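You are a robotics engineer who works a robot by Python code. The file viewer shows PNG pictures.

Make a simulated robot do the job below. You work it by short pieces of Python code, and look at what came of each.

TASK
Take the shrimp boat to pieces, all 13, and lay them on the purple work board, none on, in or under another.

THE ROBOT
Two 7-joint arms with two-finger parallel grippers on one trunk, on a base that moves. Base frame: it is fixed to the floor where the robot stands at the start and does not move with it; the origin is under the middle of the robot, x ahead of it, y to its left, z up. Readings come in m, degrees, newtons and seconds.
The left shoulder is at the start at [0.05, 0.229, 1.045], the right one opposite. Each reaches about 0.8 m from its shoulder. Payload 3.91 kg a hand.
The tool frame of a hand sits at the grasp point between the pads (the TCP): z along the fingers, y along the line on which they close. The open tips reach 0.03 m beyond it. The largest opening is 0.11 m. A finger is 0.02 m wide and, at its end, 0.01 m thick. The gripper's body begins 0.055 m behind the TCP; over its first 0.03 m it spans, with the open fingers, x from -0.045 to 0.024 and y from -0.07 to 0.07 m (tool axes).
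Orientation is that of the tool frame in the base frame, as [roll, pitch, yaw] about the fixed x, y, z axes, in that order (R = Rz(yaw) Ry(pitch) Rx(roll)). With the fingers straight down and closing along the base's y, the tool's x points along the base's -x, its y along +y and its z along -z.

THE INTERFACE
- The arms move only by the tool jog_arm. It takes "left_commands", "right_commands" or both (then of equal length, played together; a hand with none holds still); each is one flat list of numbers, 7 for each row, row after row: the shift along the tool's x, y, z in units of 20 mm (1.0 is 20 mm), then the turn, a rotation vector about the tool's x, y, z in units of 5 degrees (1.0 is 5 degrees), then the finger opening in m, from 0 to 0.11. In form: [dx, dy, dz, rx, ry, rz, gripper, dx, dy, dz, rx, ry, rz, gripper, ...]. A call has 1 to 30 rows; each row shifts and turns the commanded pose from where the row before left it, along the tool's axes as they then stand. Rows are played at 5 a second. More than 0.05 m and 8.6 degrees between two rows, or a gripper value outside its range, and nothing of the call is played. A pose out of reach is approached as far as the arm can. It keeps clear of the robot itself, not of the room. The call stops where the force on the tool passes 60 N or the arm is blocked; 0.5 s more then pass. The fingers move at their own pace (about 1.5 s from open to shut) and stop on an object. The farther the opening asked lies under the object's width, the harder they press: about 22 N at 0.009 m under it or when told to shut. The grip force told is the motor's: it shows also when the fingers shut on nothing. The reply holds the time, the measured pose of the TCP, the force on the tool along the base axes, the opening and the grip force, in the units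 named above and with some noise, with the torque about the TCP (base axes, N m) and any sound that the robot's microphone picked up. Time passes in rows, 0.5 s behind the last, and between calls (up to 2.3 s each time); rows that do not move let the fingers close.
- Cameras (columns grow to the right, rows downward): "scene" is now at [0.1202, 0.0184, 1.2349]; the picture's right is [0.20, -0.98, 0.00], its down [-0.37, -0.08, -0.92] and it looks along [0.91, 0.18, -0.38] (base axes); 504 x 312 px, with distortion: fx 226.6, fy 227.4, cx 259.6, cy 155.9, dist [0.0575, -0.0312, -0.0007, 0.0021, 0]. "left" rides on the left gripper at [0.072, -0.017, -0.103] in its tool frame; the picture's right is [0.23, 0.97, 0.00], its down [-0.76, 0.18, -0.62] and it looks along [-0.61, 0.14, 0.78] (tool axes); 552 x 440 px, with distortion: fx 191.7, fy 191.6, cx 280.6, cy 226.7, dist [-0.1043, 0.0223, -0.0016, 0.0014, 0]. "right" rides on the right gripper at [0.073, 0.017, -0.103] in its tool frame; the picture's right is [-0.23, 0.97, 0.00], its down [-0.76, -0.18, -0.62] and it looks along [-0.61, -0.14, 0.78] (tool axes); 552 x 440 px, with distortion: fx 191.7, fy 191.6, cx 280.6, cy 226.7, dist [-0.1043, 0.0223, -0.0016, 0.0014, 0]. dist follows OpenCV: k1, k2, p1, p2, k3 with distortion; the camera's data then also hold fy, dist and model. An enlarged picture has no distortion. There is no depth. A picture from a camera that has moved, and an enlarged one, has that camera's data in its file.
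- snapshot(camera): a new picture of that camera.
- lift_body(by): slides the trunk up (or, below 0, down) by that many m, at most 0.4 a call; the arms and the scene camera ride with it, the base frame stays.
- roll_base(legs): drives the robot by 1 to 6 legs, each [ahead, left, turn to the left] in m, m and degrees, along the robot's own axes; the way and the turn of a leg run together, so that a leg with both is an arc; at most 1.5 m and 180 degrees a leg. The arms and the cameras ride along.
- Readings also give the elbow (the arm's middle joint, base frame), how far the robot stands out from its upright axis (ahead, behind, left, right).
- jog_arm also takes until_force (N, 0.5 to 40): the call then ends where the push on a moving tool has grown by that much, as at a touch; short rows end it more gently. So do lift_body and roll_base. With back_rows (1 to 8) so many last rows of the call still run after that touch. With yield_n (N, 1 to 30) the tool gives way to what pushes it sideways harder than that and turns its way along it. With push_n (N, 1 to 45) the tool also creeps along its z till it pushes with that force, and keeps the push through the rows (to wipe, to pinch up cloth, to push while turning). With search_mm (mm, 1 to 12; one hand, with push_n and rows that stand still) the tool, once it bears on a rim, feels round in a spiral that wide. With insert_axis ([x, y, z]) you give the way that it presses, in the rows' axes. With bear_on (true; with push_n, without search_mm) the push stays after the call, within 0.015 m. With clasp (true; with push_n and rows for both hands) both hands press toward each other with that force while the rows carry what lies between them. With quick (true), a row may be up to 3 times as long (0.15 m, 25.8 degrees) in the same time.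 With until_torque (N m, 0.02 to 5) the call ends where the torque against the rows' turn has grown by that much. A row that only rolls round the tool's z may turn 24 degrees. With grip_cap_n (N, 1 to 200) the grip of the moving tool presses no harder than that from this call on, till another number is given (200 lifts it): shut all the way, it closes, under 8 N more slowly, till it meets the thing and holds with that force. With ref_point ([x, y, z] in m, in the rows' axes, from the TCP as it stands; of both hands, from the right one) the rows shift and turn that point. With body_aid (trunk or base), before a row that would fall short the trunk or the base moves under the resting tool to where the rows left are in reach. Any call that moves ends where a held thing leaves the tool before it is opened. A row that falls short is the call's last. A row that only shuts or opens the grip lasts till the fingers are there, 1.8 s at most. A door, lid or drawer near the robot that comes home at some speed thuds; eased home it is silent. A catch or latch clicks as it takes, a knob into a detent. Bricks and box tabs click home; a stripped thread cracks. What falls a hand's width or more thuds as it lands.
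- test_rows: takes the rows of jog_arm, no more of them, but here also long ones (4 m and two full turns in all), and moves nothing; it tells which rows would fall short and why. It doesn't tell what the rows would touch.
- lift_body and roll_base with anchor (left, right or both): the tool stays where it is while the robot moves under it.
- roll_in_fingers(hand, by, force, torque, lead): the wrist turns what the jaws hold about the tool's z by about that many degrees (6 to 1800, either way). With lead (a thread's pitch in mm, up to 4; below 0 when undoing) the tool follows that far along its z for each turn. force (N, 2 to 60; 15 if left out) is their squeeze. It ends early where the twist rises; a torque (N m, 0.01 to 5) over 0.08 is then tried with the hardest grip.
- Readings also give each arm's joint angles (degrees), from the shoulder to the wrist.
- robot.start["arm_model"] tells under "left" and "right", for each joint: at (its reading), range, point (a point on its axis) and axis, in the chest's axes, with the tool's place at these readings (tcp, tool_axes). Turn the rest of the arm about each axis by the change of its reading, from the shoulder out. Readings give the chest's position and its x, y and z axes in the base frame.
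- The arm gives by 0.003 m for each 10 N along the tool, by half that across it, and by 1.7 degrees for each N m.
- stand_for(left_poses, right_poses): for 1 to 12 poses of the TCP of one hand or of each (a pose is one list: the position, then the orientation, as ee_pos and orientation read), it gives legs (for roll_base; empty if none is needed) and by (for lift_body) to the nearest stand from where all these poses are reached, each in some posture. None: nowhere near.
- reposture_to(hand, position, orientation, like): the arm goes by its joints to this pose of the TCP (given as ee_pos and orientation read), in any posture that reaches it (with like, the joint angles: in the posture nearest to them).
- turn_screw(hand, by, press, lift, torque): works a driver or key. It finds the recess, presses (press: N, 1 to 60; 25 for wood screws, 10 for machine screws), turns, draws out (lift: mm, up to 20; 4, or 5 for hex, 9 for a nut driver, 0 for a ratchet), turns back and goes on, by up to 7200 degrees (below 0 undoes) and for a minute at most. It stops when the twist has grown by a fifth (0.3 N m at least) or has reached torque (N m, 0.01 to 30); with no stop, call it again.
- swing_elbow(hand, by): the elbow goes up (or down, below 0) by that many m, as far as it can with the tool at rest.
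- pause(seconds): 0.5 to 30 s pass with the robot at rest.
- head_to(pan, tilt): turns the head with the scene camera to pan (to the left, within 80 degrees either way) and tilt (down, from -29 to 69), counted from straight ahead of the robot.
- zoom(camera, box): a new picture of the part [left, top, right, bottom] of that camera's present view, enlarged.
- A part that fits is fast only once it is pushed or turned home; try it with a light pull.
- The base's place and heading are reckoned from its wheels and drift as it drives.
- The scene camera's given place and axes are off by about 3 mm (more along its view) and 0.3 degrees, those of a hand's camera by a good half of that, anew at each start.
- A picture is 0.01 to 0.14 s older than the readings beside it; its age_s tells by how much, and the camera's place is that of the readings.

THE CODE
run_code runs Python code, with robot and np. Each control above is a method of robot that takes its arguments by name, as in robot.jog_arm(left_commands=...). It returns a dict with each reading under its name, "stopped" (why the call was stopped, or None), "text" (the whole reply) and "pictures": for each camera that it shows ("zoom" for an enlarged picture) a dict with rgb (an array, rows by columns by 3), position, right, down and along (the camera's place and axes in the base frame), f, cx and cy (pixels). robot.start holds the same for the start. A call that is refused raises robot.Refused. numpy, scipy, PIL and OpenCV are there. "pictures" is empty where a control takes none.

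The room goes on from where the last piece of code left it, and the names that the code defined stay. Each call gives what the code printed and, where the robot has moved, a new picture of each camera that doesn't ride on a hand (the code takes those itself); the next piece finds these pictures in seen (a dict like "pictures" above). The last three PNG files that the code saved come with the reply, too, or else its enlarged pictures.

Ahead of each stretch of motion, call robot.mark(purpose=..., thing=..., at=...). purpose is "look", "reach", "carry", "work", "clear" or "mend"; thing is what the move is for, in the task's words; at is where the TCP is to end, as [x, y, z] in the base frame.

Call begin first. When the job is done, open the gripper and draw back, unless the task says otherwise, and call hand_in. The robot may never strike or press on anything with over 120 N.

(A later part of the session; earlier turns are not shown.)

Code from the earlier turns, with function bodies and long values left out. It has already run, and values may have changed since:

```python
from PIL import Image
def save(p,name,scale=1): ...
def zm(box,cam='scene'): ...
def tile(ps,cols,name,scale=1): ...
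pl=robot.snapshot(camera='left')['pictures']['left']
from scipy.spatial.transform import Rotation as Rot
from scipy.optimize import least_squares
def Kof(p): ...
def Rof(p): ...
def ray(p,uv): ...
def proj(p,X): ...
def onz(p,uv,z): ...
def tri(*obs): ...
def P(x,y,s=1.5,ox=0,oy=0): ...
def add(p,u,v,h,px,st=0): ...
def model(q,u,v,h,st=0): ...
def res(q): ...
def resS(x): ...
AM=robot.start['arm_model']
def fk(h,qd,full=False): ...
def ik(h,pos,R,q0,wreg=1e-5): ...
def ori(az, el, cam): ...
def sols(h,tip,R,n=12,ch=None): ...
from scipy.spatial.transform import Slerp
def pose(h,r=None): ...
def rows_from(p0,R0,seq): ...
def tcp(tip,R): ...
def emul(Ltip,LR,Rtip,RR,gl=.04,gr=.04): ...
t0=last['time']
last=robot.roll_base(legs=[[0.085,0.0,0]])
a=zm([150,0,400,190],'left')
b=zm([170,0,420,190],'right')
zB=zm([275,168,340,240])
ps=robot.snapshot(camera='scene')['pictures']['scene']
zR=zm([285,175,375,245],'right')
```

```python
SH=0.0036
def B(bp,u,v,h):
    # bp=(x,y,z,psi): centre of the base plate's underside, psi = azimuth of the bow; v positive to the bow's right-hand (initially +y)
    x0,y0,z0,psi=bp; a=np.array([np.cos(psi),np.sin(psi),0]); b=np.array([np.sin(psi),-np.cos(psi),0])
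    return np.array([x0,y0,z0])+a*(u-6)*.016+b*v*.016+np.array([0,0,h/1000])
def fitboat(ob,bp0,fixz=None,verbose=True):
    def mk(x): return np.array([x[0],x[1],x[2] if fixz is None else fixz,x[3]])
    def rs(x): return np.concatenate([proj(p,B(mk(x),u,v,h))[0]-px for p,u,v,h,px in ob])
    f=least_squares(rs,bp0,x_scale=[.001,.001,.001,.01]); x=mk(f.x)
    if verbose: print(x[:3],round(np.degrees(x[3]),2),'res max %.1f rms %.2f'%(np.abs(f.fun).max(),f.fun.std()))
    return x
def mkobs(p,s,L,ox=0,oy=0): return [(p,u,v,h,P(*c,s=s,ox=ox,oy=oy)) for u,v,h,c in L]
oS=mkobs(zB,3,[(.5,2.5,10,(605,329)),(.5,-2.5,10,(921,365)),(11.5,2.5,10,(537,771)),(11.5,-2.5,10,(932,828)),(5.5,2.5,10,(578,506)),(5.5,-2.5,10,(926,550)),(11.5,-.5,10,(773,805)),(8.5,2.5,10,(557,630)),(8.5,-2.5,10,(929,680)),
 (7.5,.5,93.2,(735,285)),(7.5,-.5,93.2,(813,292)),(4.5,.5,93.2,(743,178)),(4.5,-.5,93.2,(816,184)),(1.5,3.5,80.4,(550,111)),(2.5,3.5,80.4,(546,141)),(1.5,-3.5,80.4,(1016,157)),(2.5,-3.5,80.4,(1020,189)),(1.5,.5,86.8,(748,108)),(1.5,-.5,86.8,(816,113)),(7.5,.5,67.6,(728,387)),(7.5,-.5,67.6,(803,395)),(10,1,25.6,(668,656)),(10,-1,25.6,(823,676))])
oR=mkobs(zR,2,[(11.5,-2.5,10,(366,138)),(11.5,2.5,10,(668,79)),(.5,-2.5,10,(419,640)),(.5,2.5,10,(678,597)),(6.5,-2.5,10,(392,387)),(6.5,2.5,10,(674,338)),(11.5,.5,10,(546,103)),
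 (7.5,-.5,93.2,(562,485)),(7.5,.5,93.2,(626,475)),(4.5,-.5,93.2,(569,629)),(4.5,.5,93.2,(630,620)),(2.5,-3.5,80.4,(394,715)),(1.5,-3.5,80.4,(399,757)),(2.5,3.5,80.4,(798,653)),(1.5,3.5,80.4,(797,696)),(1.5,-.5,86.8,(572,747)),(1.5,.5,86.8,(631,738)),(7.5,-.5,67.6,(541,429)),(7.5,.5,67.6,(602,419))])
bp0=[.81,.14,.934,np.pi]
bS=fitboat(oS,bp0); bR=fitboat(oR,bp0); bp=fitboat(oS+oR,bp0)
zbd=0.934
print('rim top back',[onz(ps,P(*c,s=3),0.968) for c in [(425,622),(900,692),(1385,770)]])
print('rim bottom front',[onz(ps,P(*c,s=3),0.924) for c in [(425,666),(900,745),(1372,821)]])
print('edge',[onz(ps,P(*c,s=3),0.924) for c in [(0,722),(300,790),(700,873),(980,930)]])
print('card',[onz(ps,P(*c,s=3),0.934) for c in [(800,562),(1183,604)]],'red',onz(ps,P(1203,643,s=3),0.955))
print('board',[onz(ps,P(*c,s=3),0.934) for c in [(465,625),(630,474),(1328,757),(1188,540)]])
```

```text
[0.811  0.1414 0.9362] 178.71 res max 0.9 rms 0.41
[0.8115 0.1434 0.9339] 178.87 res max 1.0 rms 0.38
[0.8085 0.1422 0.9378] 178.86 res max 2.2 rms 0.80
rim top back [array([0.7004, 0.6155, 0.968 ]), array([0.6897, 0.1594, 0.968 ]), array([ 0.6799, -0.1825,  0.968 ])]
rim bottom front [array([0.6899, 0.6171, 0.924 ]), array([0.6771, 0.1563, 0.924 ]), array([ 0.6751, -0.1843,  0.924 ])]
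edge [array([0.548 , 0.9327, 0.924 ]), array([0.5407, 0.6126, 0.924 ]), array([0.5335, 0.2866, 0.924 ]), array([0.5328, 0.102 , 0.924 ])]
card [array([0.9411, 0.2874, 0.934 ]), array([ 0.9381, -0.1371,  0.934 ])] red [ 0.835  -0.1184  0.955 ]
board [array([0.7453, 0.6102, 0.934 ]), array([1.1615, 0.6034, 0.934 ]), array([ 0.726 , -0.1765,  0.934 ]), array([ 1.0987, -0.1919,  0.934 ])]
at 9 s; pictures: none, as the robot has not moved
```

```python
pl0=pl; pL,RL=pose('left',robot.start)
for n,c in dict(tipA=(420,335),tipA2=(398,331),tipB=(700,397),tipB2=(718,398),stepA=(352,363),carrA=(255,439),carrA2=(197,515),railA=(288,454),railA2=(228,553),railB=(825,540),railB2=(882,627),tealA=(225,560),tealA2=(33,800),tealB=(878,635),tealB2=(985,825),neckA=(322,850),neckB=(815,865)).items():
    o,v=ray(pl0,P(*c,s=2)); o=RL.T@(o-pL); v=RL.T@v
    print(n,[ (o+v*(x-o[0])/v[0]).round(3) for x in (0.01,0.024,0.034)])
```

```text
tipA [array([ 0.01 , -0.056,  0.03 ]), array([ 0.024, -0.047, -0.001]), array([ 0.034, -0.041, -0.022])]
tipA2 [array([ 0.01 , -0.064,  0.029]), array([ 0.024, -0.054, -0.001]), array([ 0.034, -0.046, -0.022])]
tipB [array([0.01 , 0.054, 0.028]), array([ 0.024,  0.038, -0.002]), array([ 0.034,  0.026, -0.023])]
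tipB2 [array([0.01 , 0.063, 0.031]), array([0.024, 0.045, 0.   ]), array([ 0.034,  0.032, -0.021])]
stepA [array([ 0.01 , -0.069,  0.001]), array([ 0.024, -0.057, -0.023]), array([ 0.034, -0.049, -0.04 ])]
carrA [array([ 0.01 , -0.073, -0.04 ]), array([ 0.024, -0.061, -0.054]), array([ 0.034, -0.052, -0.065])]
carrA2 [array([ 0.01 , -0.071, -0.062]), array([ 0.024, -0.059, -0.072]), array([ 0.034, -0.05 , -0.078])]
railA [array([ 0.01 , -0.064, -0.042]), array([ 0.024, -0.054, -0.056]), array([ 0.034, -0.046, -0.066])]
railA2 [array([ 0.01 , -0.061, -0.068]), array([ 0.024, -0.051, -0.076]), array([ 0.034, -0.044, -0.082])]
railB [array([ 0.01 ,  0.071, -0.041]), array([ 0.024,  0.051, -0.056]), array([ 0.034,  0.037, -0.066])]
railB2 [array([ 0.01 ,  0.072, -0.067]), array([ 0.024,  0.052, -0.075]), array([ 0.034,  0.037, -0.081])]
tealA [array([ 0.01 , -0.061, -0.07 ]), array([ 0.024, -0.051, -0.078]), array([ 0.034, -0.044, -0.083])]
tealA2 [array([ 0.01 , -0.059, -0.099]), array([ 0.024, -0.05 , -0.1  ]), array([ 0.034, -0.043, -0.101])]
tealB [array([ 0.01 ,  0.069, -0.069]), array([ 0.024,  0.05 , -0.077]), array([ 0.034,  0.036, -0.082])]
tealB2 [array([ 0.01 ,  0.065, -0.099]), array([ 0.024,  0.047, -0.1  ]), array([ 0.034,  0.033, -0.101])]
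neckA [array([ 0.01 , -0.03 , -0.103]), array([ 0.024, -0.027, -0.103]), array([ 0.034, -0.025, -0.103])]
neckB [array([ 0.01 ,  0.032, -0.103]), array([ 0.024,  0.021, -0.104]), array([ 0.034,  0.013, -0.104])]
at 9 s; pictures: none, as the robot has not moved
```

```python
from scipy.interpolate import CubicSpline, PchipInterpolator
for i in range(4):
    r=robot.snapshot(camera='right'); print([k for k in r.keys()] if i==0 else '',r['pictures']['right']['position'])
cmd={h:pose(h) for h in ('left','right')}; grip={'left':0.11,'right':0.11}
def rv(Ra,Rb): return Rot.from_matrix(Rb@Ra.T).as_rotvec()
def dense(p0,R0,g0,wps,m=40):
    # smooth curve through the waypoints (pchip in position, slerp in orientation); wps: (tcp,R,g)
    Ps=[p0]+[np.array(w[0],float) for w in wps]; Rs=[R0]+[w[1] for w in wps]; Gs=[g0]+[w[2] for w in wps]
    L=[max(np.linalg.norm(Ps[i+1]-Ps[i]),np.linalg.norm(rv(Rs[i],Rs[i+1]))*0.15,1e-4) for i in range(len(wps))]
    t=np.r_[0,np.cumsum(L)]; ts=np.unique(np.concatenate([np.linspace(t[i],t[i+1],m) for i in range(len(wps))]))
    PP=PchipInterpolator(t,np.array(Ps))(ts) if len(wps)>1 else np.array([Ps[0]+(Ps[1]-Ps[0])*x/t[1] for x in ts])
    RR=Slerp(t,Rot.from_matrix(np.array(Rs)))(np.clip(ts,0,t[-1])); GG=np.interp(ts,t,Gs)
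    return PP,RR,GG
def path(h,wps,step=0.035,ang=7.5,n=None,start=None,ease=True):
    p0,R0,g0=start if start is not None else (*cmd[h],grip[h])
    PP,RR,GG=dense(p0,R0,g0,wps)
    dl=np.linalg.norm(np.diff(PP,axis=0),axis=1); da=np.degrees((RR[1:]*RR[:-1].inv()).magnitude())
    c=np.r_[0,np.cumsum(np.maximum(dl/step,da/ang)+1e-9)]
    nmin=int(np.ceil(c[-1]+(1.7 if ease else 0)-1e-6)); n=max(n or 0,nmin,1)
    w=np.ones(n)
    if ease and n>=4: w[0]=.6; w[-1]=.25; w[-2]=.6; w[-3]=.85
    s=np.cumsum(w)/w.sum()*c[-1]
    sl=Slerp(c,RR)
    return [(np.array([np.interp(x,c,PP[:,k]) for k in range(3)]),sl(min(x,c[-1])).as_matrix(),float(np.interp(x,c,GG))) for x in s]
def hold(seq_or_h,n,g=None):
    e=(*cmd[seq_or_h],grip[seq_or_h]) if isinstance(seq_or_h,str) else seq_or_h[-1]
    return [(e[0],e[1],e[2] if g is None else g)]*n
def mkrows(L,R):
    n=max(len(L or []),len(R or [])); kw={}; sq={}
    for h,s in (('left',L),('right',R)):
        if s:
            s=list(s)+[s[-1]]*(n-len(s)); sq[h]=s; kw[h+'_commands']=rows_from(*cmd[h],s)
    return kw,sq,n
def test(L=None,R=None):
    n=max(len(L or []),len(R or [])); k=int(np.ceil(n/30))
    def thin(s):
        if not s: return s
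        s=list(s)+[s[-1]]*(n-len(s)); return s[::-1][::k][::-1]
    kw,sq,n2=mkrows(thin(L),thin(R)); return robot.test_rows(**kw)['text']
def show(r=None):
    r=r or last
    for h in ('left','right'):
        p,R=pose(h,r)
        print(h[0].upper(),'tip',(p+R[:,2]*.03),'err mm',((p-cmd[h][0])*1000).round(1),'deg',np.degrees(rv(cmd[h][1],R)).round(1),'F',r[h+'_ft_force'],'M',r[h+'_moment'],'w',r[h+'_width'],'g',r[h+'_grasp_force'],'q',np.round(r[h+'_joint angles']).astype(int).tolist(),'elb',r[h+'_elbow'])
    print('t',r['time'],'chest',r['chest position'],'stopped:',r['stopped'],{k:v for k,v in r.items() if not k.startswith(('left_','right_')) and k not in ('text','pictures','stopped','time','trunk travel left (down, up)','robot x, y, heading','stands out','chest position','chest axes','head pan, tilt')})
def play(L=None,R=None,quiet=False,**opt):
    global last
    n=max(len(L or []),len(R or []))
    L=list(L)+[L[-1]]*(n-len(L)) if L else None; R=list(R)+[R[-1]]*(n-len(R)) if R else None
    for i in range(0,n,30):
        kw,sq,m=mkrows(L[i:i+30] if L else None,R[i:i+30] if R else None)
        last=robot.jog_arm(**kw,**opt)
        for h,s in sq.items():
            cmd[h]=(s[-1][0],s[-1][1]); grip[h]=s[-1][2]
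            if last['stopped']: cmd[h]=pose(h)
        if last['stopped']: break
    if not quiet: show()
    return last
def W(tip,R,g): return (tcp(tip,R),R,g)
psi=np.degrees(bp[3]); bp=np.array([0.811,0.1425,0.935,np.radians(178.8)])
# right hand: to the bow, fingers along the hull, 20 deg down, camera on top
Rg=ori(-1.2,20,1); tipg=B(bp,5.9,0,59); print(tipg)
pre=tipg-Rg[:,2]*0.075+[0,0,.01]
sR=path('right',[W([0.56,0.06,1.22],ori(90,75,1),.09),W([0.66,0.13,1.10],ori(30,40,1),.07),W(pre,Rg,.06)],ang=8.3)
print(len(sR),test(R=sR+[W(tipg,Rg,.06)]))
```

```text
['stopped', 'text', 'taken', 'pictures'] [0.4287 0.0586 1.508 ]
 [0.4287 0.0586 1.508 ]
 [0.4287 0.0586 1.508 ]
 [0.4287 0.0586 1.508 ]
[0.8126 0.1425 0.994 ]
26 every row is in reach
at 9 s; pictures: scene
```

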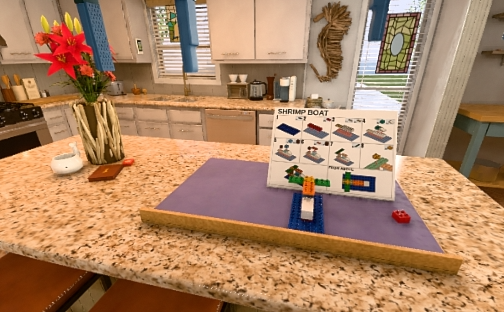

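```python
def jac(h,qd):
    p,M,pts,axs=fk(h,qd,True); return p,M,np.vstack([np.cross(axs,p-pts).T,axs.T]),pts
def sim(h,seq,q0=None,every=0):
    ch=np.array(last['chest position']); qd=np.array(q0 if q0 is not None else last[h+'_joint angles'],float)
    lo,hi=np.array(AM[h]['range']).T; mid=(lo+hi)/2; half=(hi-lo)/2
    for k,(p,R,g) in enumerate(seq):
        for it in range(12):
            c,M,J,pts=jac(h,qd); e=np.r_[p-ch-c,rv(M,R)]
            Jp=J.T@np.linalg.inv(J@J.T+1e-4*np.eye(6))
            z=-0.08*((qd-mid)/half)**7
            qd=np.clip(qd+np.degrees(Jp@e+(np.eye(7)-Jp@J)@z),lo,hi)
        c,M,J,pts=jac(h,qd)
        if (every and k%every==0) or k==len(seq)-1: print(k,qd.round(0),'err %.1f mm %.1f deg'%(1000*np.linalg.norm(p-ch-c),np.degrees(np.linalg.norm(rv(M,R)))),'elb',(pts[3]+ch).round(2),'wr',(pts[5]+ch).round(2))
    return qd
qr=sim('right',sR+[W(tipg,Rg,.06)],every=4)
XB=0.606;YB=0.15
Rh=ori(90,20,1)
s2=path('right',[W(tipg+[0,0,.055],Rg,0),W([XB,YB,1.04],Rh,0),W([XB,YB,.984],Rh,0)],start=W(tipg,Rg,0)); print('carry'); qr=sim('right',s2,qr,4)
for cam in (-1,1):
    print('LEFT cam',cam)
    s=path('left',[W([XB,YB+.05,1.1],ori(-90,68,cam),.05),W([XB,YB,1.01],ori(-90,68,cam),.05)]); ql=sim('left',s)
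    s_=path('left',[W([XB,YB+.03,1.06],ori(-90,68,cam),.05),W([.74,.3,1.0],ori(0,68,cam),.05),W([.74,.3,.94],ori(0,68,cam),.05)],start=s[-1]); ql2=sim('left',s_,ql,5); print(test(L=s+s_))
    s3=path('left',[W([XB,YB+.1,1.1],ori(-90,68,-1),.05),W([XB,YB+.12,1.1],ori(180,90,-1)@np.eye(3) if 0 else ori(0,90,-1),.05),W([XB,YB+.12,1.06],ori(-90,45,1),.05),W([XB,YB+.06,1.01],ori(-90,5,1),.05)],start=s[-1]); print('holder'); sim('left',s3,ql)
```

```text
0 [ 153.   10. -122.   54.  -30.  115. -136.] err 3.2 mm 1.0 deg elb [ 0.3  -0.12  1.44] wr [0.51 0.04 1.59]
4 [ 146.   18. -114.   65.  -34.  108.  -97.] err 0.0 mm 0.0 deg elb [ 0.32 -0.16  1.41] wr [0.53 0.02 1.53]
8 [ 139.   24. -110.   74.  -39.   97.  -63.] err 0.0 mm 0.0 deg elb [ 0.34 -0.19  1.38] wr [0.55 0.01 1.47]
12 [ 132.   32. -106.   86.  -48.   81.  -29.] err 0.0 mm 0.0 deg elb [ 0.36 -0.23  1.35] wr [ 0.55 -0.01  1.41]
16 [ 124.   36. -105.  102.  -75.   54.   12.] err 0.0 mm 0.0 deg elb [ 0.37 -0.25  1.31] wr [0.53 0.01 1.32]
20 [ 112.   29. -107.  107. -125.   52.   73.] err 0.0 mm 0.0 deg elb [ 0.41 -0.22  1.27] wr [0.51 0.06 1.22]
24 [ 102.   12. -115.   93. -153.   70.  107.] err 0.0 mm 0.0 deg elb [ 0.45 -0.12  1.22] wr [0.53 0.14 1.11]
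26 [  97.    4. -121.   71. -154.   57.  109.] err 0.0 mm 0.0 deg elb [ 0.46 -0.08  1.19] wr [0.61 0.15 1.07]
carry
0 [  99.    4. -121.   72. -152.   57.  107.] err 0.0 mm 0.0 deg elb [ 0.46 -0.08  1.21] wr [0.61 0.15 1.09]
4 [ 100.   19. -112.   86. -159.   41.   95.] err 0.0 mm 0.0 deg elb [ 0.44 -0.16  1.21] wr [0.59 0.08 1.12]
8 [  90.   37.  -98.   99. -138.   18.   50.] err 0.0 mm 0.0 deg elb [ 0.41 -0.25  1.16] wr [ 0.57 -0.    1.12]
12 [ 117.   32. -138.   98. -134.  -27.   54.] err 0.0 mm 0.0 deg elb [ 0.4  -0.23  1.28] wr [ 0.57 -0.05  1.12]
16 [ 108.   28. -138.   87. -148.  -43.   57.] err 0.0 mm 0.0 deg elb [ 0.42 -0.21  1.24] wr [ 0.61 -0.06  1.07]
17 [ 107.   28. -138.   87. -147.  -43.   56.] err 0.0 mm 0.0 deg elb [ 0.42 -0.21  1.24] wr [ 0.61 -0.06  1.06]
LEFT cam -1
16 [ 95.  23. -89.  83. 105. -75. -31.] err 0.0 mm 0.0 deg elb [0.44 0.48 1.19] wr [0.61 0.23 1.21]
0 [ 96.  24. -87.  83. 106. -77. -31.] err 0.0 mm 0.0 deg elb [0.44 0.49 1.2 ] wr [0.61 0.24 1.23]
5 [ 99.  33. -88.  88. 101. -76.  -8.] err 0.0 mm 0.0 deg elb [0.42 0.53 1.21] wr [0.6  0.3  1.26]
10 [ 98.  31. -91.  78.  89. -74.  20.] err 0.0 mm 0.0 deg elb [0.42 0.52 1.21] wr [0.64 0.32 1.23]
15 [ 93.  27. -94.  73.  77. -73.  48.] err 0.0 mm 0.0 deg elb [0.43 0.5  1.18] wr [0.66 0.3  1.17]
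17 [ 89.  27. -94.  72.  74. -71.  49.] err 0.0 mm 0.0 deg elb [0.43 0.5  1.16] wr [0.66 0.3  1.14]
every row is in reach
holder
36 [ 43.  37. -41.  84. 132. -64. 103.] err 0.0 mm 0.0 deg elb [0.33 0.55 0.99] wr [0.61 0.43 1.03]
LEFT cam 1
16 [ 102.   23. -100.   83.  114.  -68.  147.] err 0.0 mm 0.0 deg elb [0.44 0.48 1.23] wr [0.61 0.23 1.21]
0 [103.  24. -98.  83. 115. -70. 146.] err 0.0 mm 0.0 deg elb [0.43 0.49 1.23] wr [0.61 0.24 1.23]
5 [ 112.   31. -106.   88.  113.  -65.  169.] err 0.0 mm 0.0 deg elb [0.4  0.52 1.27] wr [0.6  0.3  1.26]
10 [ 131.   12. -147.   79.  147.  -40.  172.] err 38.1 mm 11.2 deg elb [0.39 0.43 1.36] wr [0.63 0.3  1.25]
15 [ 139.   -6. -147.   91.  164.  -19.  172.] err 239.6 mm 47.4 deg elb [0.36 0.34 1.39] wr [0.55 0.17 1.22]
17 [ 137.   -7. -147.   92.  164.  -15.  172.] err 251.3 mm 48.1 deg elb [0.37 0.33 1.38] wr [0.55 0.17 1.2 ]
left hand would fall short: row 18 (row 18: the arm would meet the robot's body; short by 0.028 m and 0.0 degrees; another posture of the arm reaches the last pose; with body_aid the robot looks for a place from which the rows are in reach)
holder
56 [ 114.   27. -147.   89.   62.   67.  172.] err 99.2 mm 48.5 deg elb [0.41 0.51 1.27] wr [0.6  0.38 1.07]
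at 9 s; pictures: scene
```

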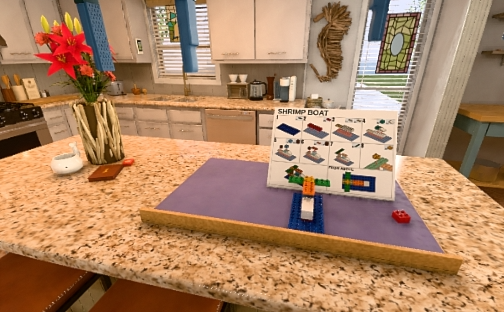

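```python
Rg=ori(-1.2,15,1); tipg=B(bp,5.9,0,62)
pre=tipg-Rg[:,2]*0.07+[0,0,.012]
sR=path('right',[W([0.56,0.06,1.22],ori(90,75,1),.09),W([0.66,0.13,1.10],ori(30,38,1),.07),W(pre,Rg,.06)],ang=8.0)
print(len(sR),test(R=sR+[W(tipg,Rg,.06)]))
robot.mark(purpose='reach',thing='shrimp boat',at=tcp(tipg,Rg).tolist())
play(R=sR)
pr=robot.snapshot(camera='right')['pictures']['right']; save(pr,'r.png',2)
zs=zm([230,140,400,260]); save(zs,'s.png',3)
```

```text
27 every row is in reach
L tip [0.4948 0.3682 1.3458] err mm [-0.5 -0.1  0.2] deg [-0.  -0.1  0. ] F [-1.0, -1.0, -0.1] M [0.05, -0.02, -0.01] w 0.1098 g 0.0 q [157, 28, -124, 68, 141, -115, 34] elb [0.2697, 0.5062, 1.4241]
R tip [0.7416 0.1437 1.0257] err mm [-3.4 -0.3 -1.5] deg [-0.  -0.2  0.2] F [-0.5, 0.8, -1.1] M [0.0, 0.01, -0.01] w 0.0599 g 0.0 q [107, 5, -127, 92, -156, 71, 122] elb [0.4465, -0.0903, 1.2476]
t 14.8 chest [0.0987, 0.1492, 1.168] stopped: None {"right joints allow a turn about the tool's z of": [60.0, -310.0], 'stops so far': 1}
at 15 s; pictures: scene, r.png, s.png
```

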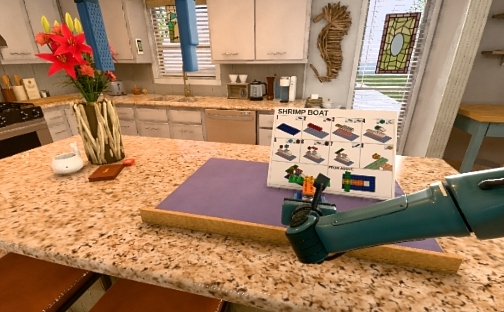

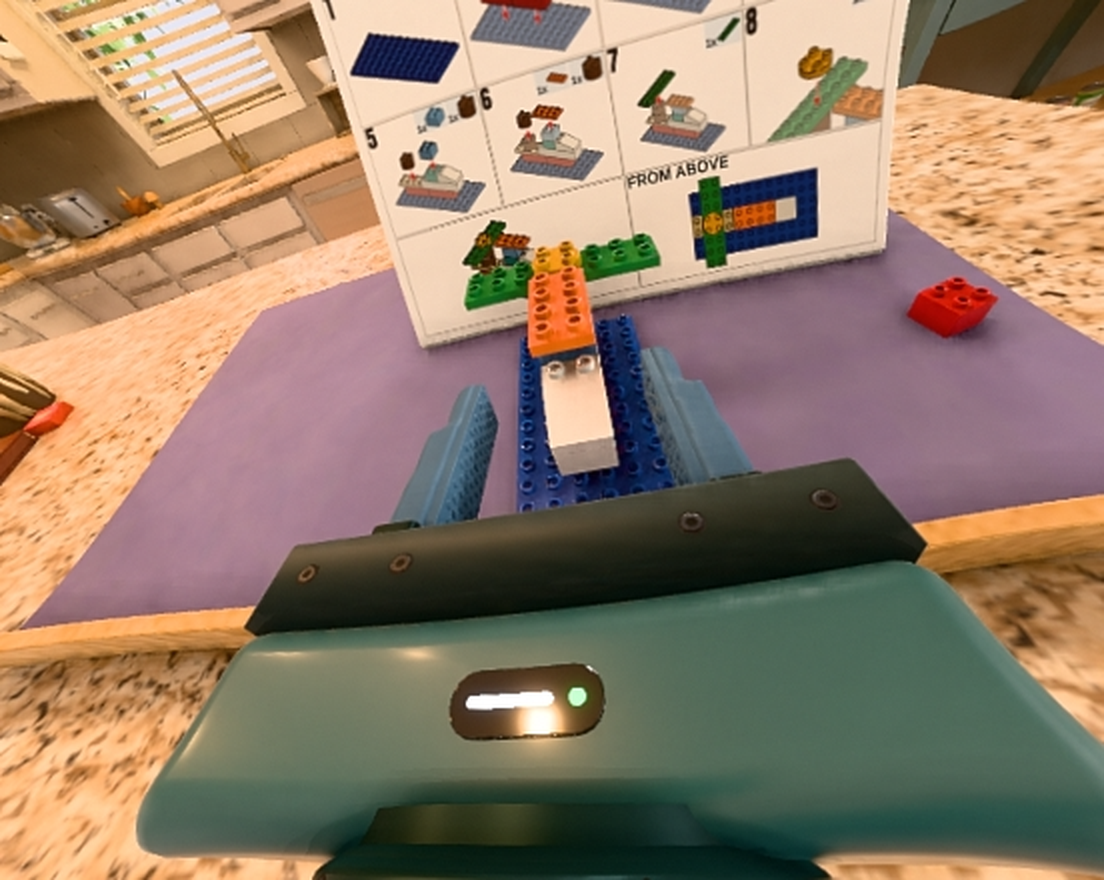

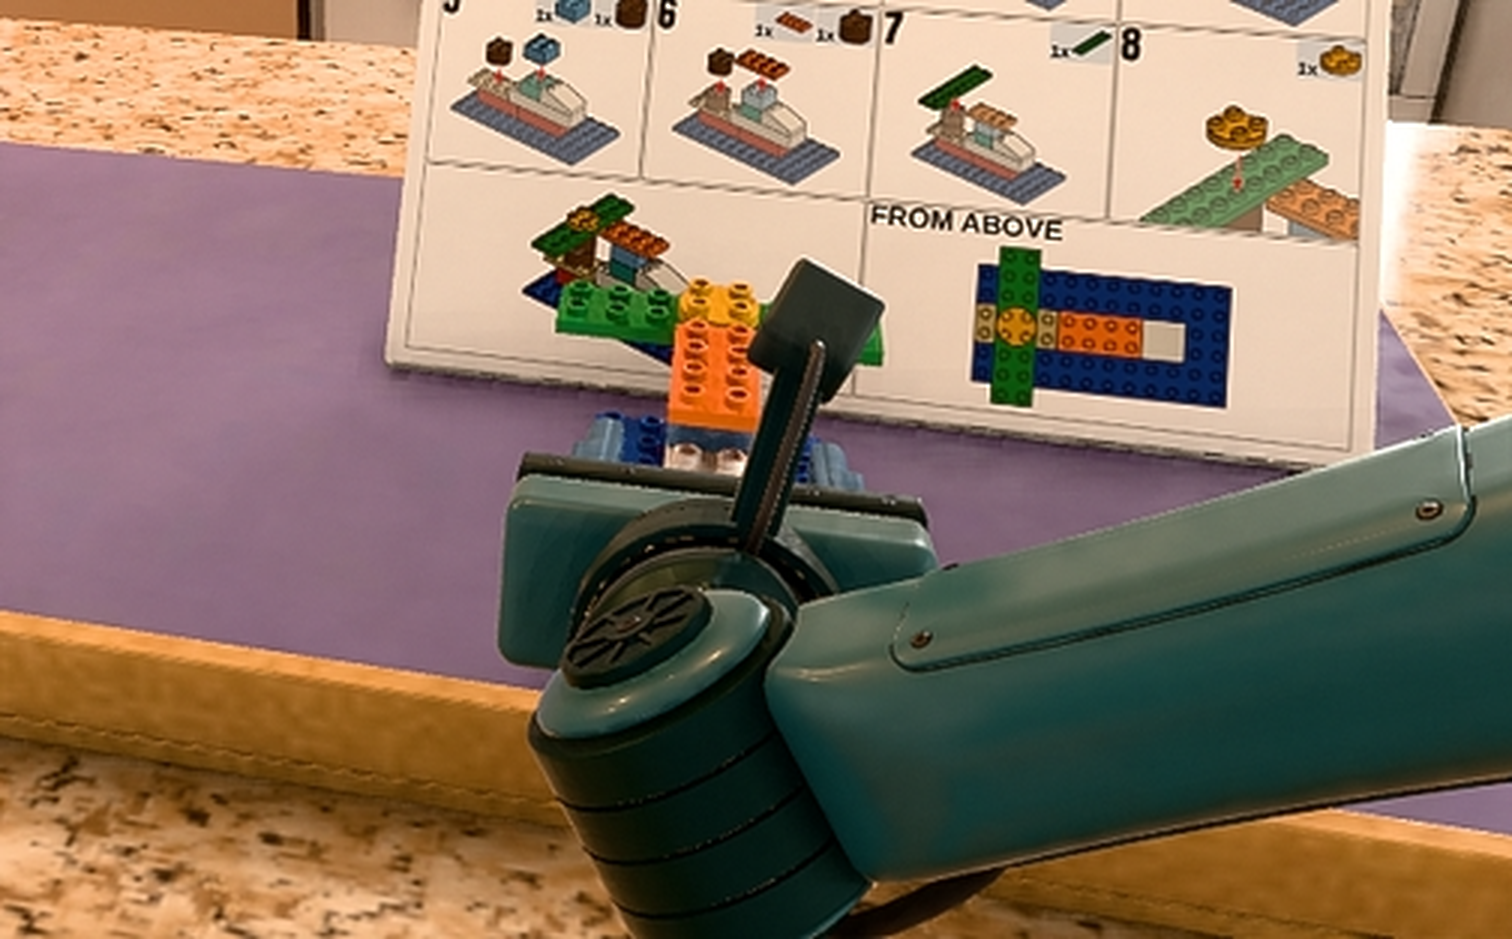

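```python
from PIL import ImageDraw
PCS={'base':(0,12,-3,3,0,6.4),'redA':(1,5,-1,1,6.4,25.6),'redB':(5,9,-1,1,6.4,25.6),'white':(4,10,-1,1,25.6,44.8),'tan':(0,4,-1,1,25.6,32),'teal':(5,7,-1,1,44.8,64),'slope':(7,10,-1,1,44.8,64),'lblue':(5,7,-1,1,64,83.2),'orange':(4,8,-1,1,83.2,89.6),'brown1':(1,3,-1,1,32,51.2),'brown2':(1,3,-1,1,51.2,70.4),'green':(1,3,-4,4,70.4,76.8),'yellow':(1,3,-1,1,76.8,83.2)}
on=list(PCS)
def overlay(p,name,s=2,bp_=None,hands=(),pcs=None,studs=True):
    im=Image.fromarray(p['rgb']).resize((p['rgb'].shape[1]*s,p['rgb'].shape[0]*s),Image.LANCZOS); d=ImageDraw.Draw(im)
    def px(X): return [tuple((u+.5)*s-.5) for u in proj(p,X)]
    def box(C,col):
        for i in range(8):
            for b_ in (1,2,4):
                if not i&b_: d.line(px([C[i],C[i|b_]]),fill=col,width=1)
    if bp_ is not None:
        for n in (on if pcs is None else pcs):
            u0,u1,v0,v1,h0,h1=PCS[n]
            if n not in('yellow','brown1','brown2'): box([B(bp_,u,v,h) for u in (u0,u1) for v in (v0,v1) for h in (h0,h1)],(0,255,255))
            if studs:
                for u in np.arange(u0+.5,u1):
                    for v in np.arange(v0+.5,v1):
                        if not any(m!=n and abs(PCS[m][4]-h1)<.1 and PCS[m][0]<u<PCS[m][1] and PCS[m][2]<v<PCS[m][3] for m in on) and not(n=='slope' and u>8):
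                            x,y=px([B(bp_,u,v,h1+3.6)])[0]; d.ellipse([x-2,y-2,x+2,y+2],fill=(255,255,0))
    for h in hands:
        p_,R_=pose(h); w=last[h+'_width']/2
        for sg in (1,-1): box([p_+R_@np.array([x,sg*y,z]) for x in(-.01,.01) for y in (w,w+.01) for z in (0,.03)],(255,0,255))
    im.save(name); return np.array(im)
zR=zm([215,105,355,250],'right'); save(zR,'r0.png',2); overlay(zR,'r.png',2,bp,['right'],pcs=['base','orange','green','yellow','slope']);
```

```text
at 15 s; pictures: r0.png, r.png
```

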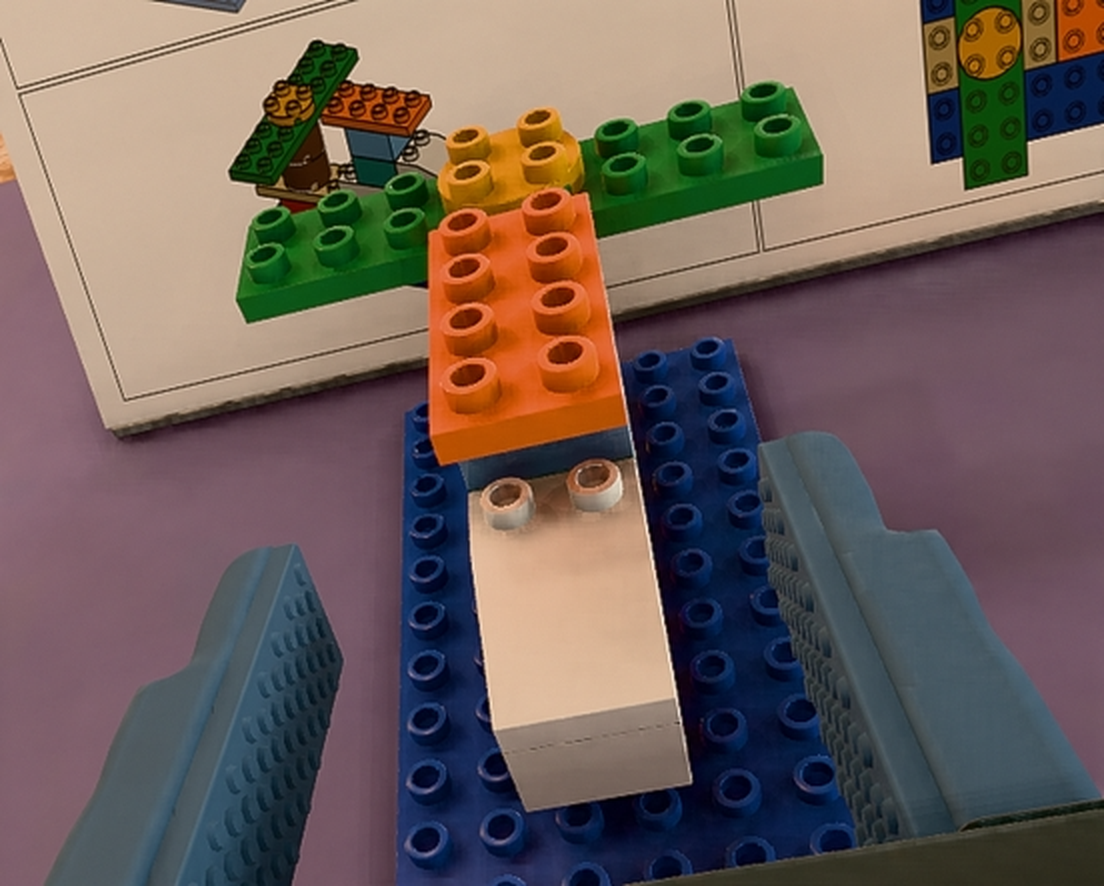

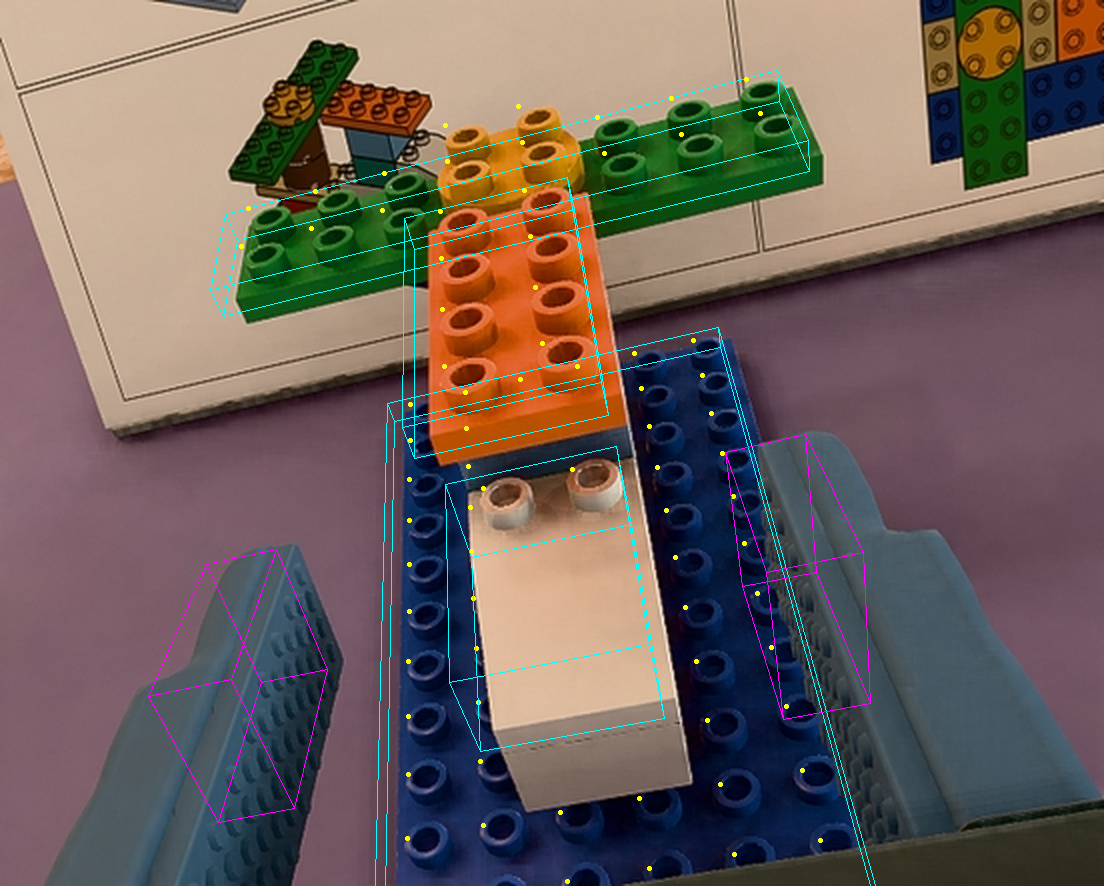

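```python
oR2=mkobs(zR,2,[(7.5,.5,93.2,(468,378)),(7.5,-.5,93.2,(566,355)),(4.5,.5,93.2,(463,223)),(4.5,-.5,93.2,(546,203)),(1.5,3.5,80.4,(271,218)),(2.5,3.5,80.4,(266,256)),(1.5,-3.5,80.4,(763,92)),(2.5,-3.5,80.4,(776,127)),(1.5,.5,86.8,(467,136)),(1.5,-.5,86.8,(538,119)),(7.5,.5,67.6,(506,497)),(7.5,-.5,67.6,(594,479)),(10,1,25.6,(527,810)),(10,-1,25.6,(692,783)),(.5,-2.5,10,(707,348)),(.5,-1.5,10,(649,361)),(10.5,2.5,10,(428,845)),(9.5,2.5,10,(427,779)),(9.5,-2.5,10,(816,776)),(9.5,-1.5,10,(736,790)),(8,1,83.2,(440,464)),(8,-1,83.2,(627,425))])
fitboat(oR2,bp0)
def corr(p,e):
    # e: camera offset (3, camera axes) and small rotation (3)
    R_=Rof(p); p2=dict(p); p2['position']=np.array(p['position'])+R_.T@e[:3]
    M=Rot.from_rotvec(e[3:6]).as_matrix()@R_; p2['right'],p2['down'],p2['along']=M; return p2
def tipobs(p,h,s,L,r=None):
    r=r or last; p_,R_=pose(h,r); w=r[h+'_width']/2
    return [(p,p_+R_@np.array([x,sg*w,.03]),P(*c,s=s)) for x,sg,c in L]
tR=tipobs(zR,'right',2,[(.01,-1,(296,545)),(-.01,-1,(343,660)),(.01,1,(759,445))])
p_,R_=pose('right'); print('cam in tool',R_.T@(zR['position']-p_))
def rs(x):
    b=x[:4]; eR=x[4:10]; eS=x[10:16]; out=[]
    for ob,e,n_ in ((oR,eR,x[16:22]),(oR2,eR,x[22:28]),(oS,eS,x[28:34])):
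        p2=corr(ob[0][0],e+n_); out+=[(proj(p2,[B(b,u,v,h) for _,u,v,h,px in ob])-np.array([o[4] for o in ob])).ravel()/1.0, n_/np.array([.0006]*3+[.0015]*3)]
    out+=[(proj(corr(p,eR),X)[0]-px)/2.0 for p,X,px in tR]
    out+=[eR/np.array([.002,.002,.003,.003,.003,.003]),eS/np.array([.003,.003,.005,.005,.005,.005])]
    return np.concatenate(out)
f=least_squares(rs,np.r_[bp,np.zeros(30)],x_scale=.001); x=f.x
print(x[:3],np.degrees(x[3]),'eR',x[4:10],'eS',x[10:16],'noise',x[16:].round(4),f.cost)
for p,X,px in tR: print(proj(corr(p,x[4:10]),X)[0]-px)
E={'right':x[4:10].copy(),'scene':x[10:16].copy(),'left':np.zeros(6)}; bp=x[:4].copy()
```

```text
[0.8186 0.1394 0.9275] 177.91 res max 21.6 rms 5.46
cam in tool [ 0.0732  0.0183 -0.1028]
[0.8172 0.1419 0.9275] 178.45251970013092 eR [-0.0024  0.      0.0009  0.0041  0.0017  0.0014] eS [ 0.0002  0.0019  0.0077  0.0036 -0.001  -0.0044] noise [ 0.001  -0.0002  0.0013 -0.0027 -0.0007 -0.0029  0.0006 -0.0002 -0.0017
  0.0032 -0.0004  0.0028  0.      0.0001  0.0001  0.0003 -0.0001 -0.0004] 693.3181570686145
[-0.356  -1.0011]
[0.797  2.1406]
[-5.1843  0.1836]
at 15 s; pictures: none, as the robot has not moved
```

```python
oR2[16]=(zR,9.5,2.5,10,oR2[16][4]); oR2[17]=(zR,8.5,2.5,10,oR2[17][4])
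fitboat(oR2,bp0)
f=least_squares(rs,np.r_[bp,np.zeros(30)],x_scale=.001); x=f.x
print(x[:3],np.degrees(x[3]),'eR',x[4:10],'eS',x[10:16],'noise',x[16:].round(4),f.cost)
for p,X,px in tR: print(proj(corr(p,x[4:10]),X)[0]-px)
E={'right':x[4:10].copy(),'scene':x[10:16].copy(),'left':np.zeros(6)}; bp=x[:4].copy()
# finger tips at full opening, both hand cameras (first pictures)
zL=zm([175,150,380,250],'left'); overlay(zL,'l.png',3,None,['left']); save(zL,'l0.png',3)
```

```text
[0.8123 0.1393 0.9311] 178.54 res max 2.7 rms 0.76
[0.8126 0.1419 0.9308] 178.68754638724846 eR [-0.0027  0.001   0.0016 -0.0024  0.0005  0.0006] eS [ 0.0007  0.0013  0.0026  0.0031  0.0012 -0.0025] noise [ 0.0006 -0.      0.0002 -0.0005 -0.0011 -0.0011  0.0005 -0.     -0.0004
 -0.0004  0.0001  0.0009  0.      0.0001  0.      0.0003  0.0001 -0.0002] 25.771682674744678
[-0.1914 -1.2402]
[0.977  2.3693]
[-4.2185 -0.5379]
at 15 s; pictures: l.png, l0.png
```

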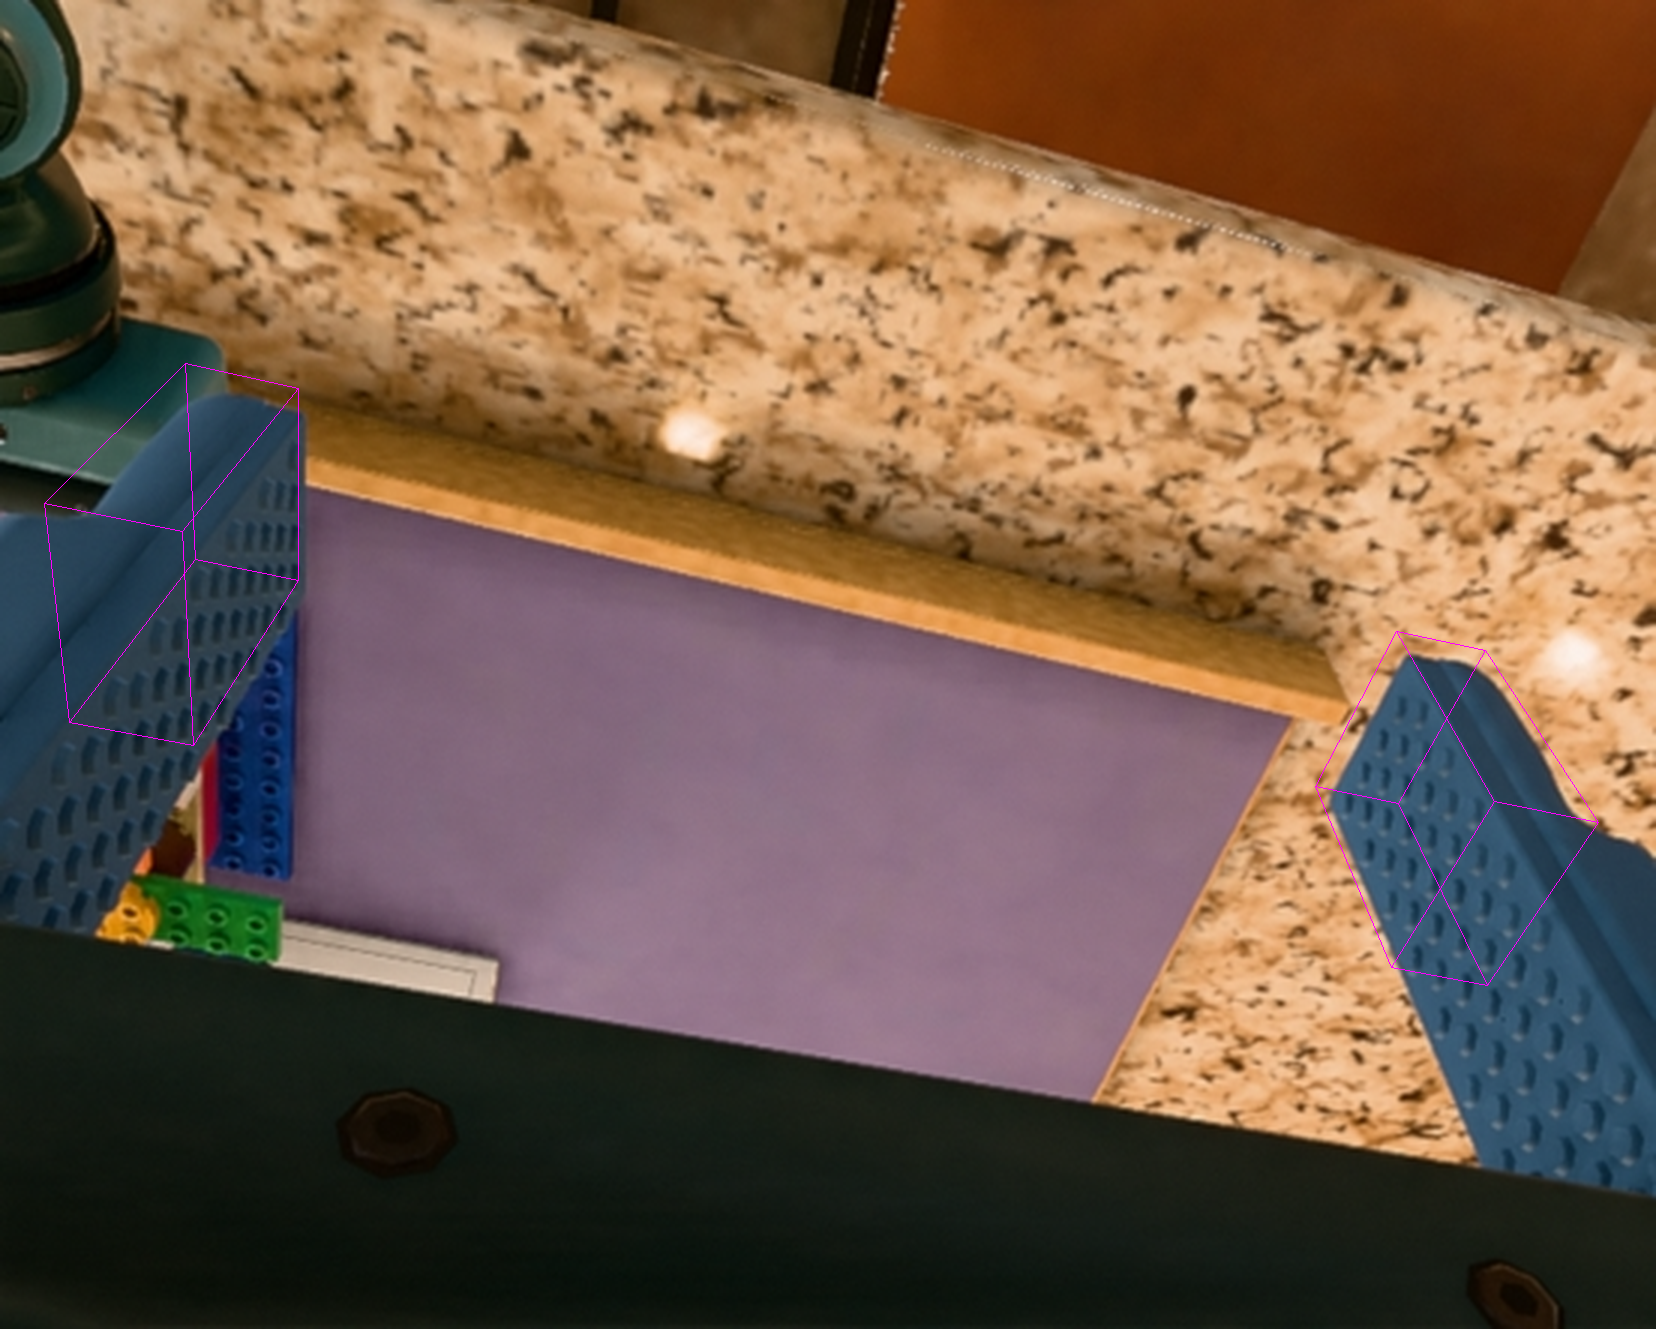

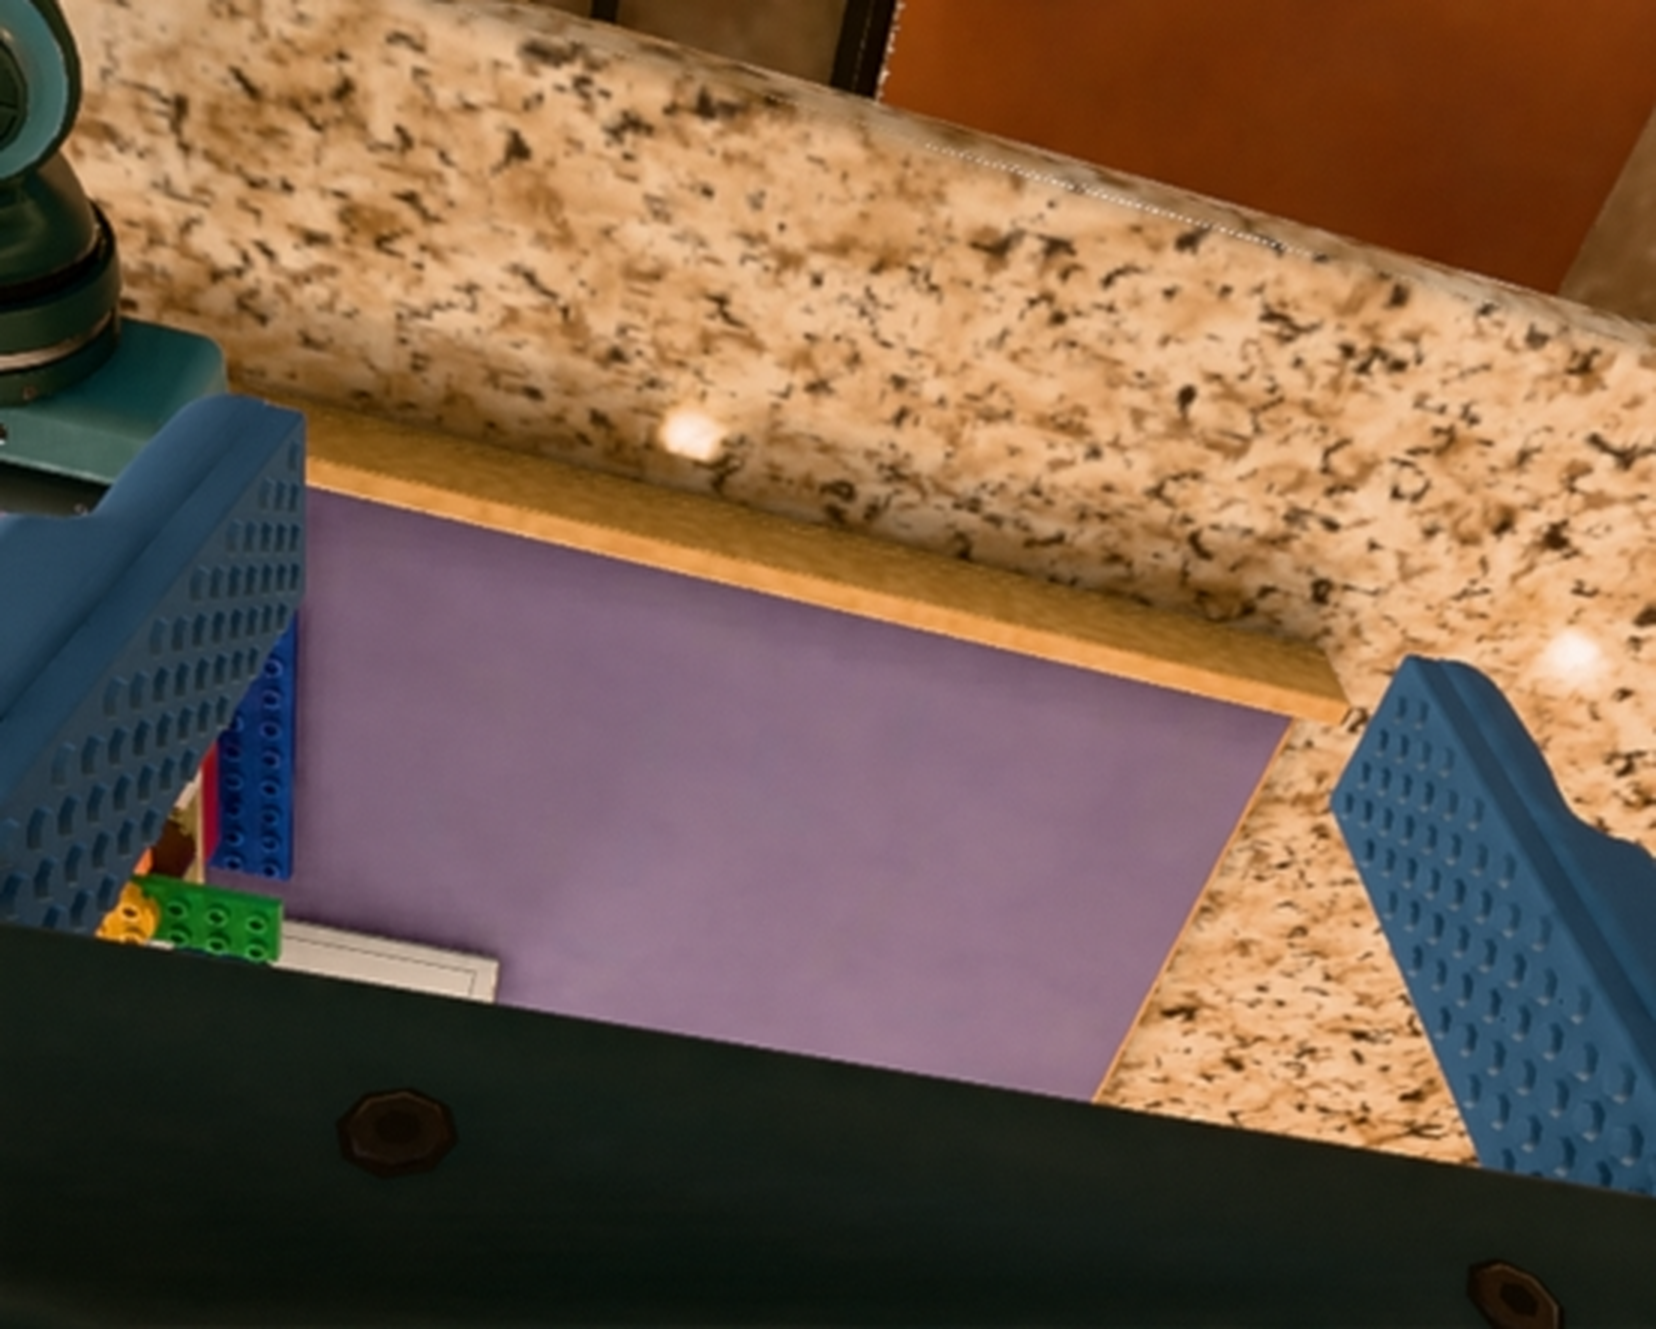

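```python
def sync(h,k=0.8,kr=0.7):
    p,R=pose(h); c,C=cmd[h]; cmd[h]=(c+k*(p-c),Rot.from_rotvec(kr*rv(C,R)).as_matrix()@C)
sync('right',.9); sync('left',.5,.5)
bp[2]=0.9312
Rg=ori(np.degrees(bp[3])-180,15,1); tipg=B(bp,5.9,0,62)
s=path('right',[W(tipg-Rg[:,2]*.03+[0,0,.001],Rg,.05),W(tipg,Rg,.044)],step=.022)
s+=hold(s,1)+hold(s,1,0.0)
play(R=s)
zR=robot.snapshot(camera='right')['pictures']['right']; zR=zm([190,95,380,250],'right'); overlay(corr(zR,E['right']),'r.png',2,bp,['right'],pcs=['orange','green','yellow','slope','lblue']);
```

```text
L tip [0.4948 0.3682 1.3458] err mm [-0.2 -0.   0.1] deg [-0. -0. -0.] F [0.3, 0.3, -0.4] M [-0.02, -0.02, -0.02] w 0.1098 g 0.0 q [157, 28, -124, 69, 141, -115, 34] elb [0.2706, 0.5061, 1.4248]
R tip [0.8149 0.1426 0.9937] err mm [0.8 0.9 0.6] deg [-0.2  0.2 -0.3] F [0.7, -0.6, 0.0] M [-0.03, 0.05, 0.0] w 0.0311 g 22.2 q [98, 0, -129, 70, -157, 58, 118] elb [0.4583, -0.0647, 1.2027]
t 16.9 chest [0.0983, 0.1485, 1.1704] stopped: None {"right joints allow a turn about the tool's z of": [60.0, -300.0], 'stops so far': 1}
at 17 s; pictures: scene, r.png
```

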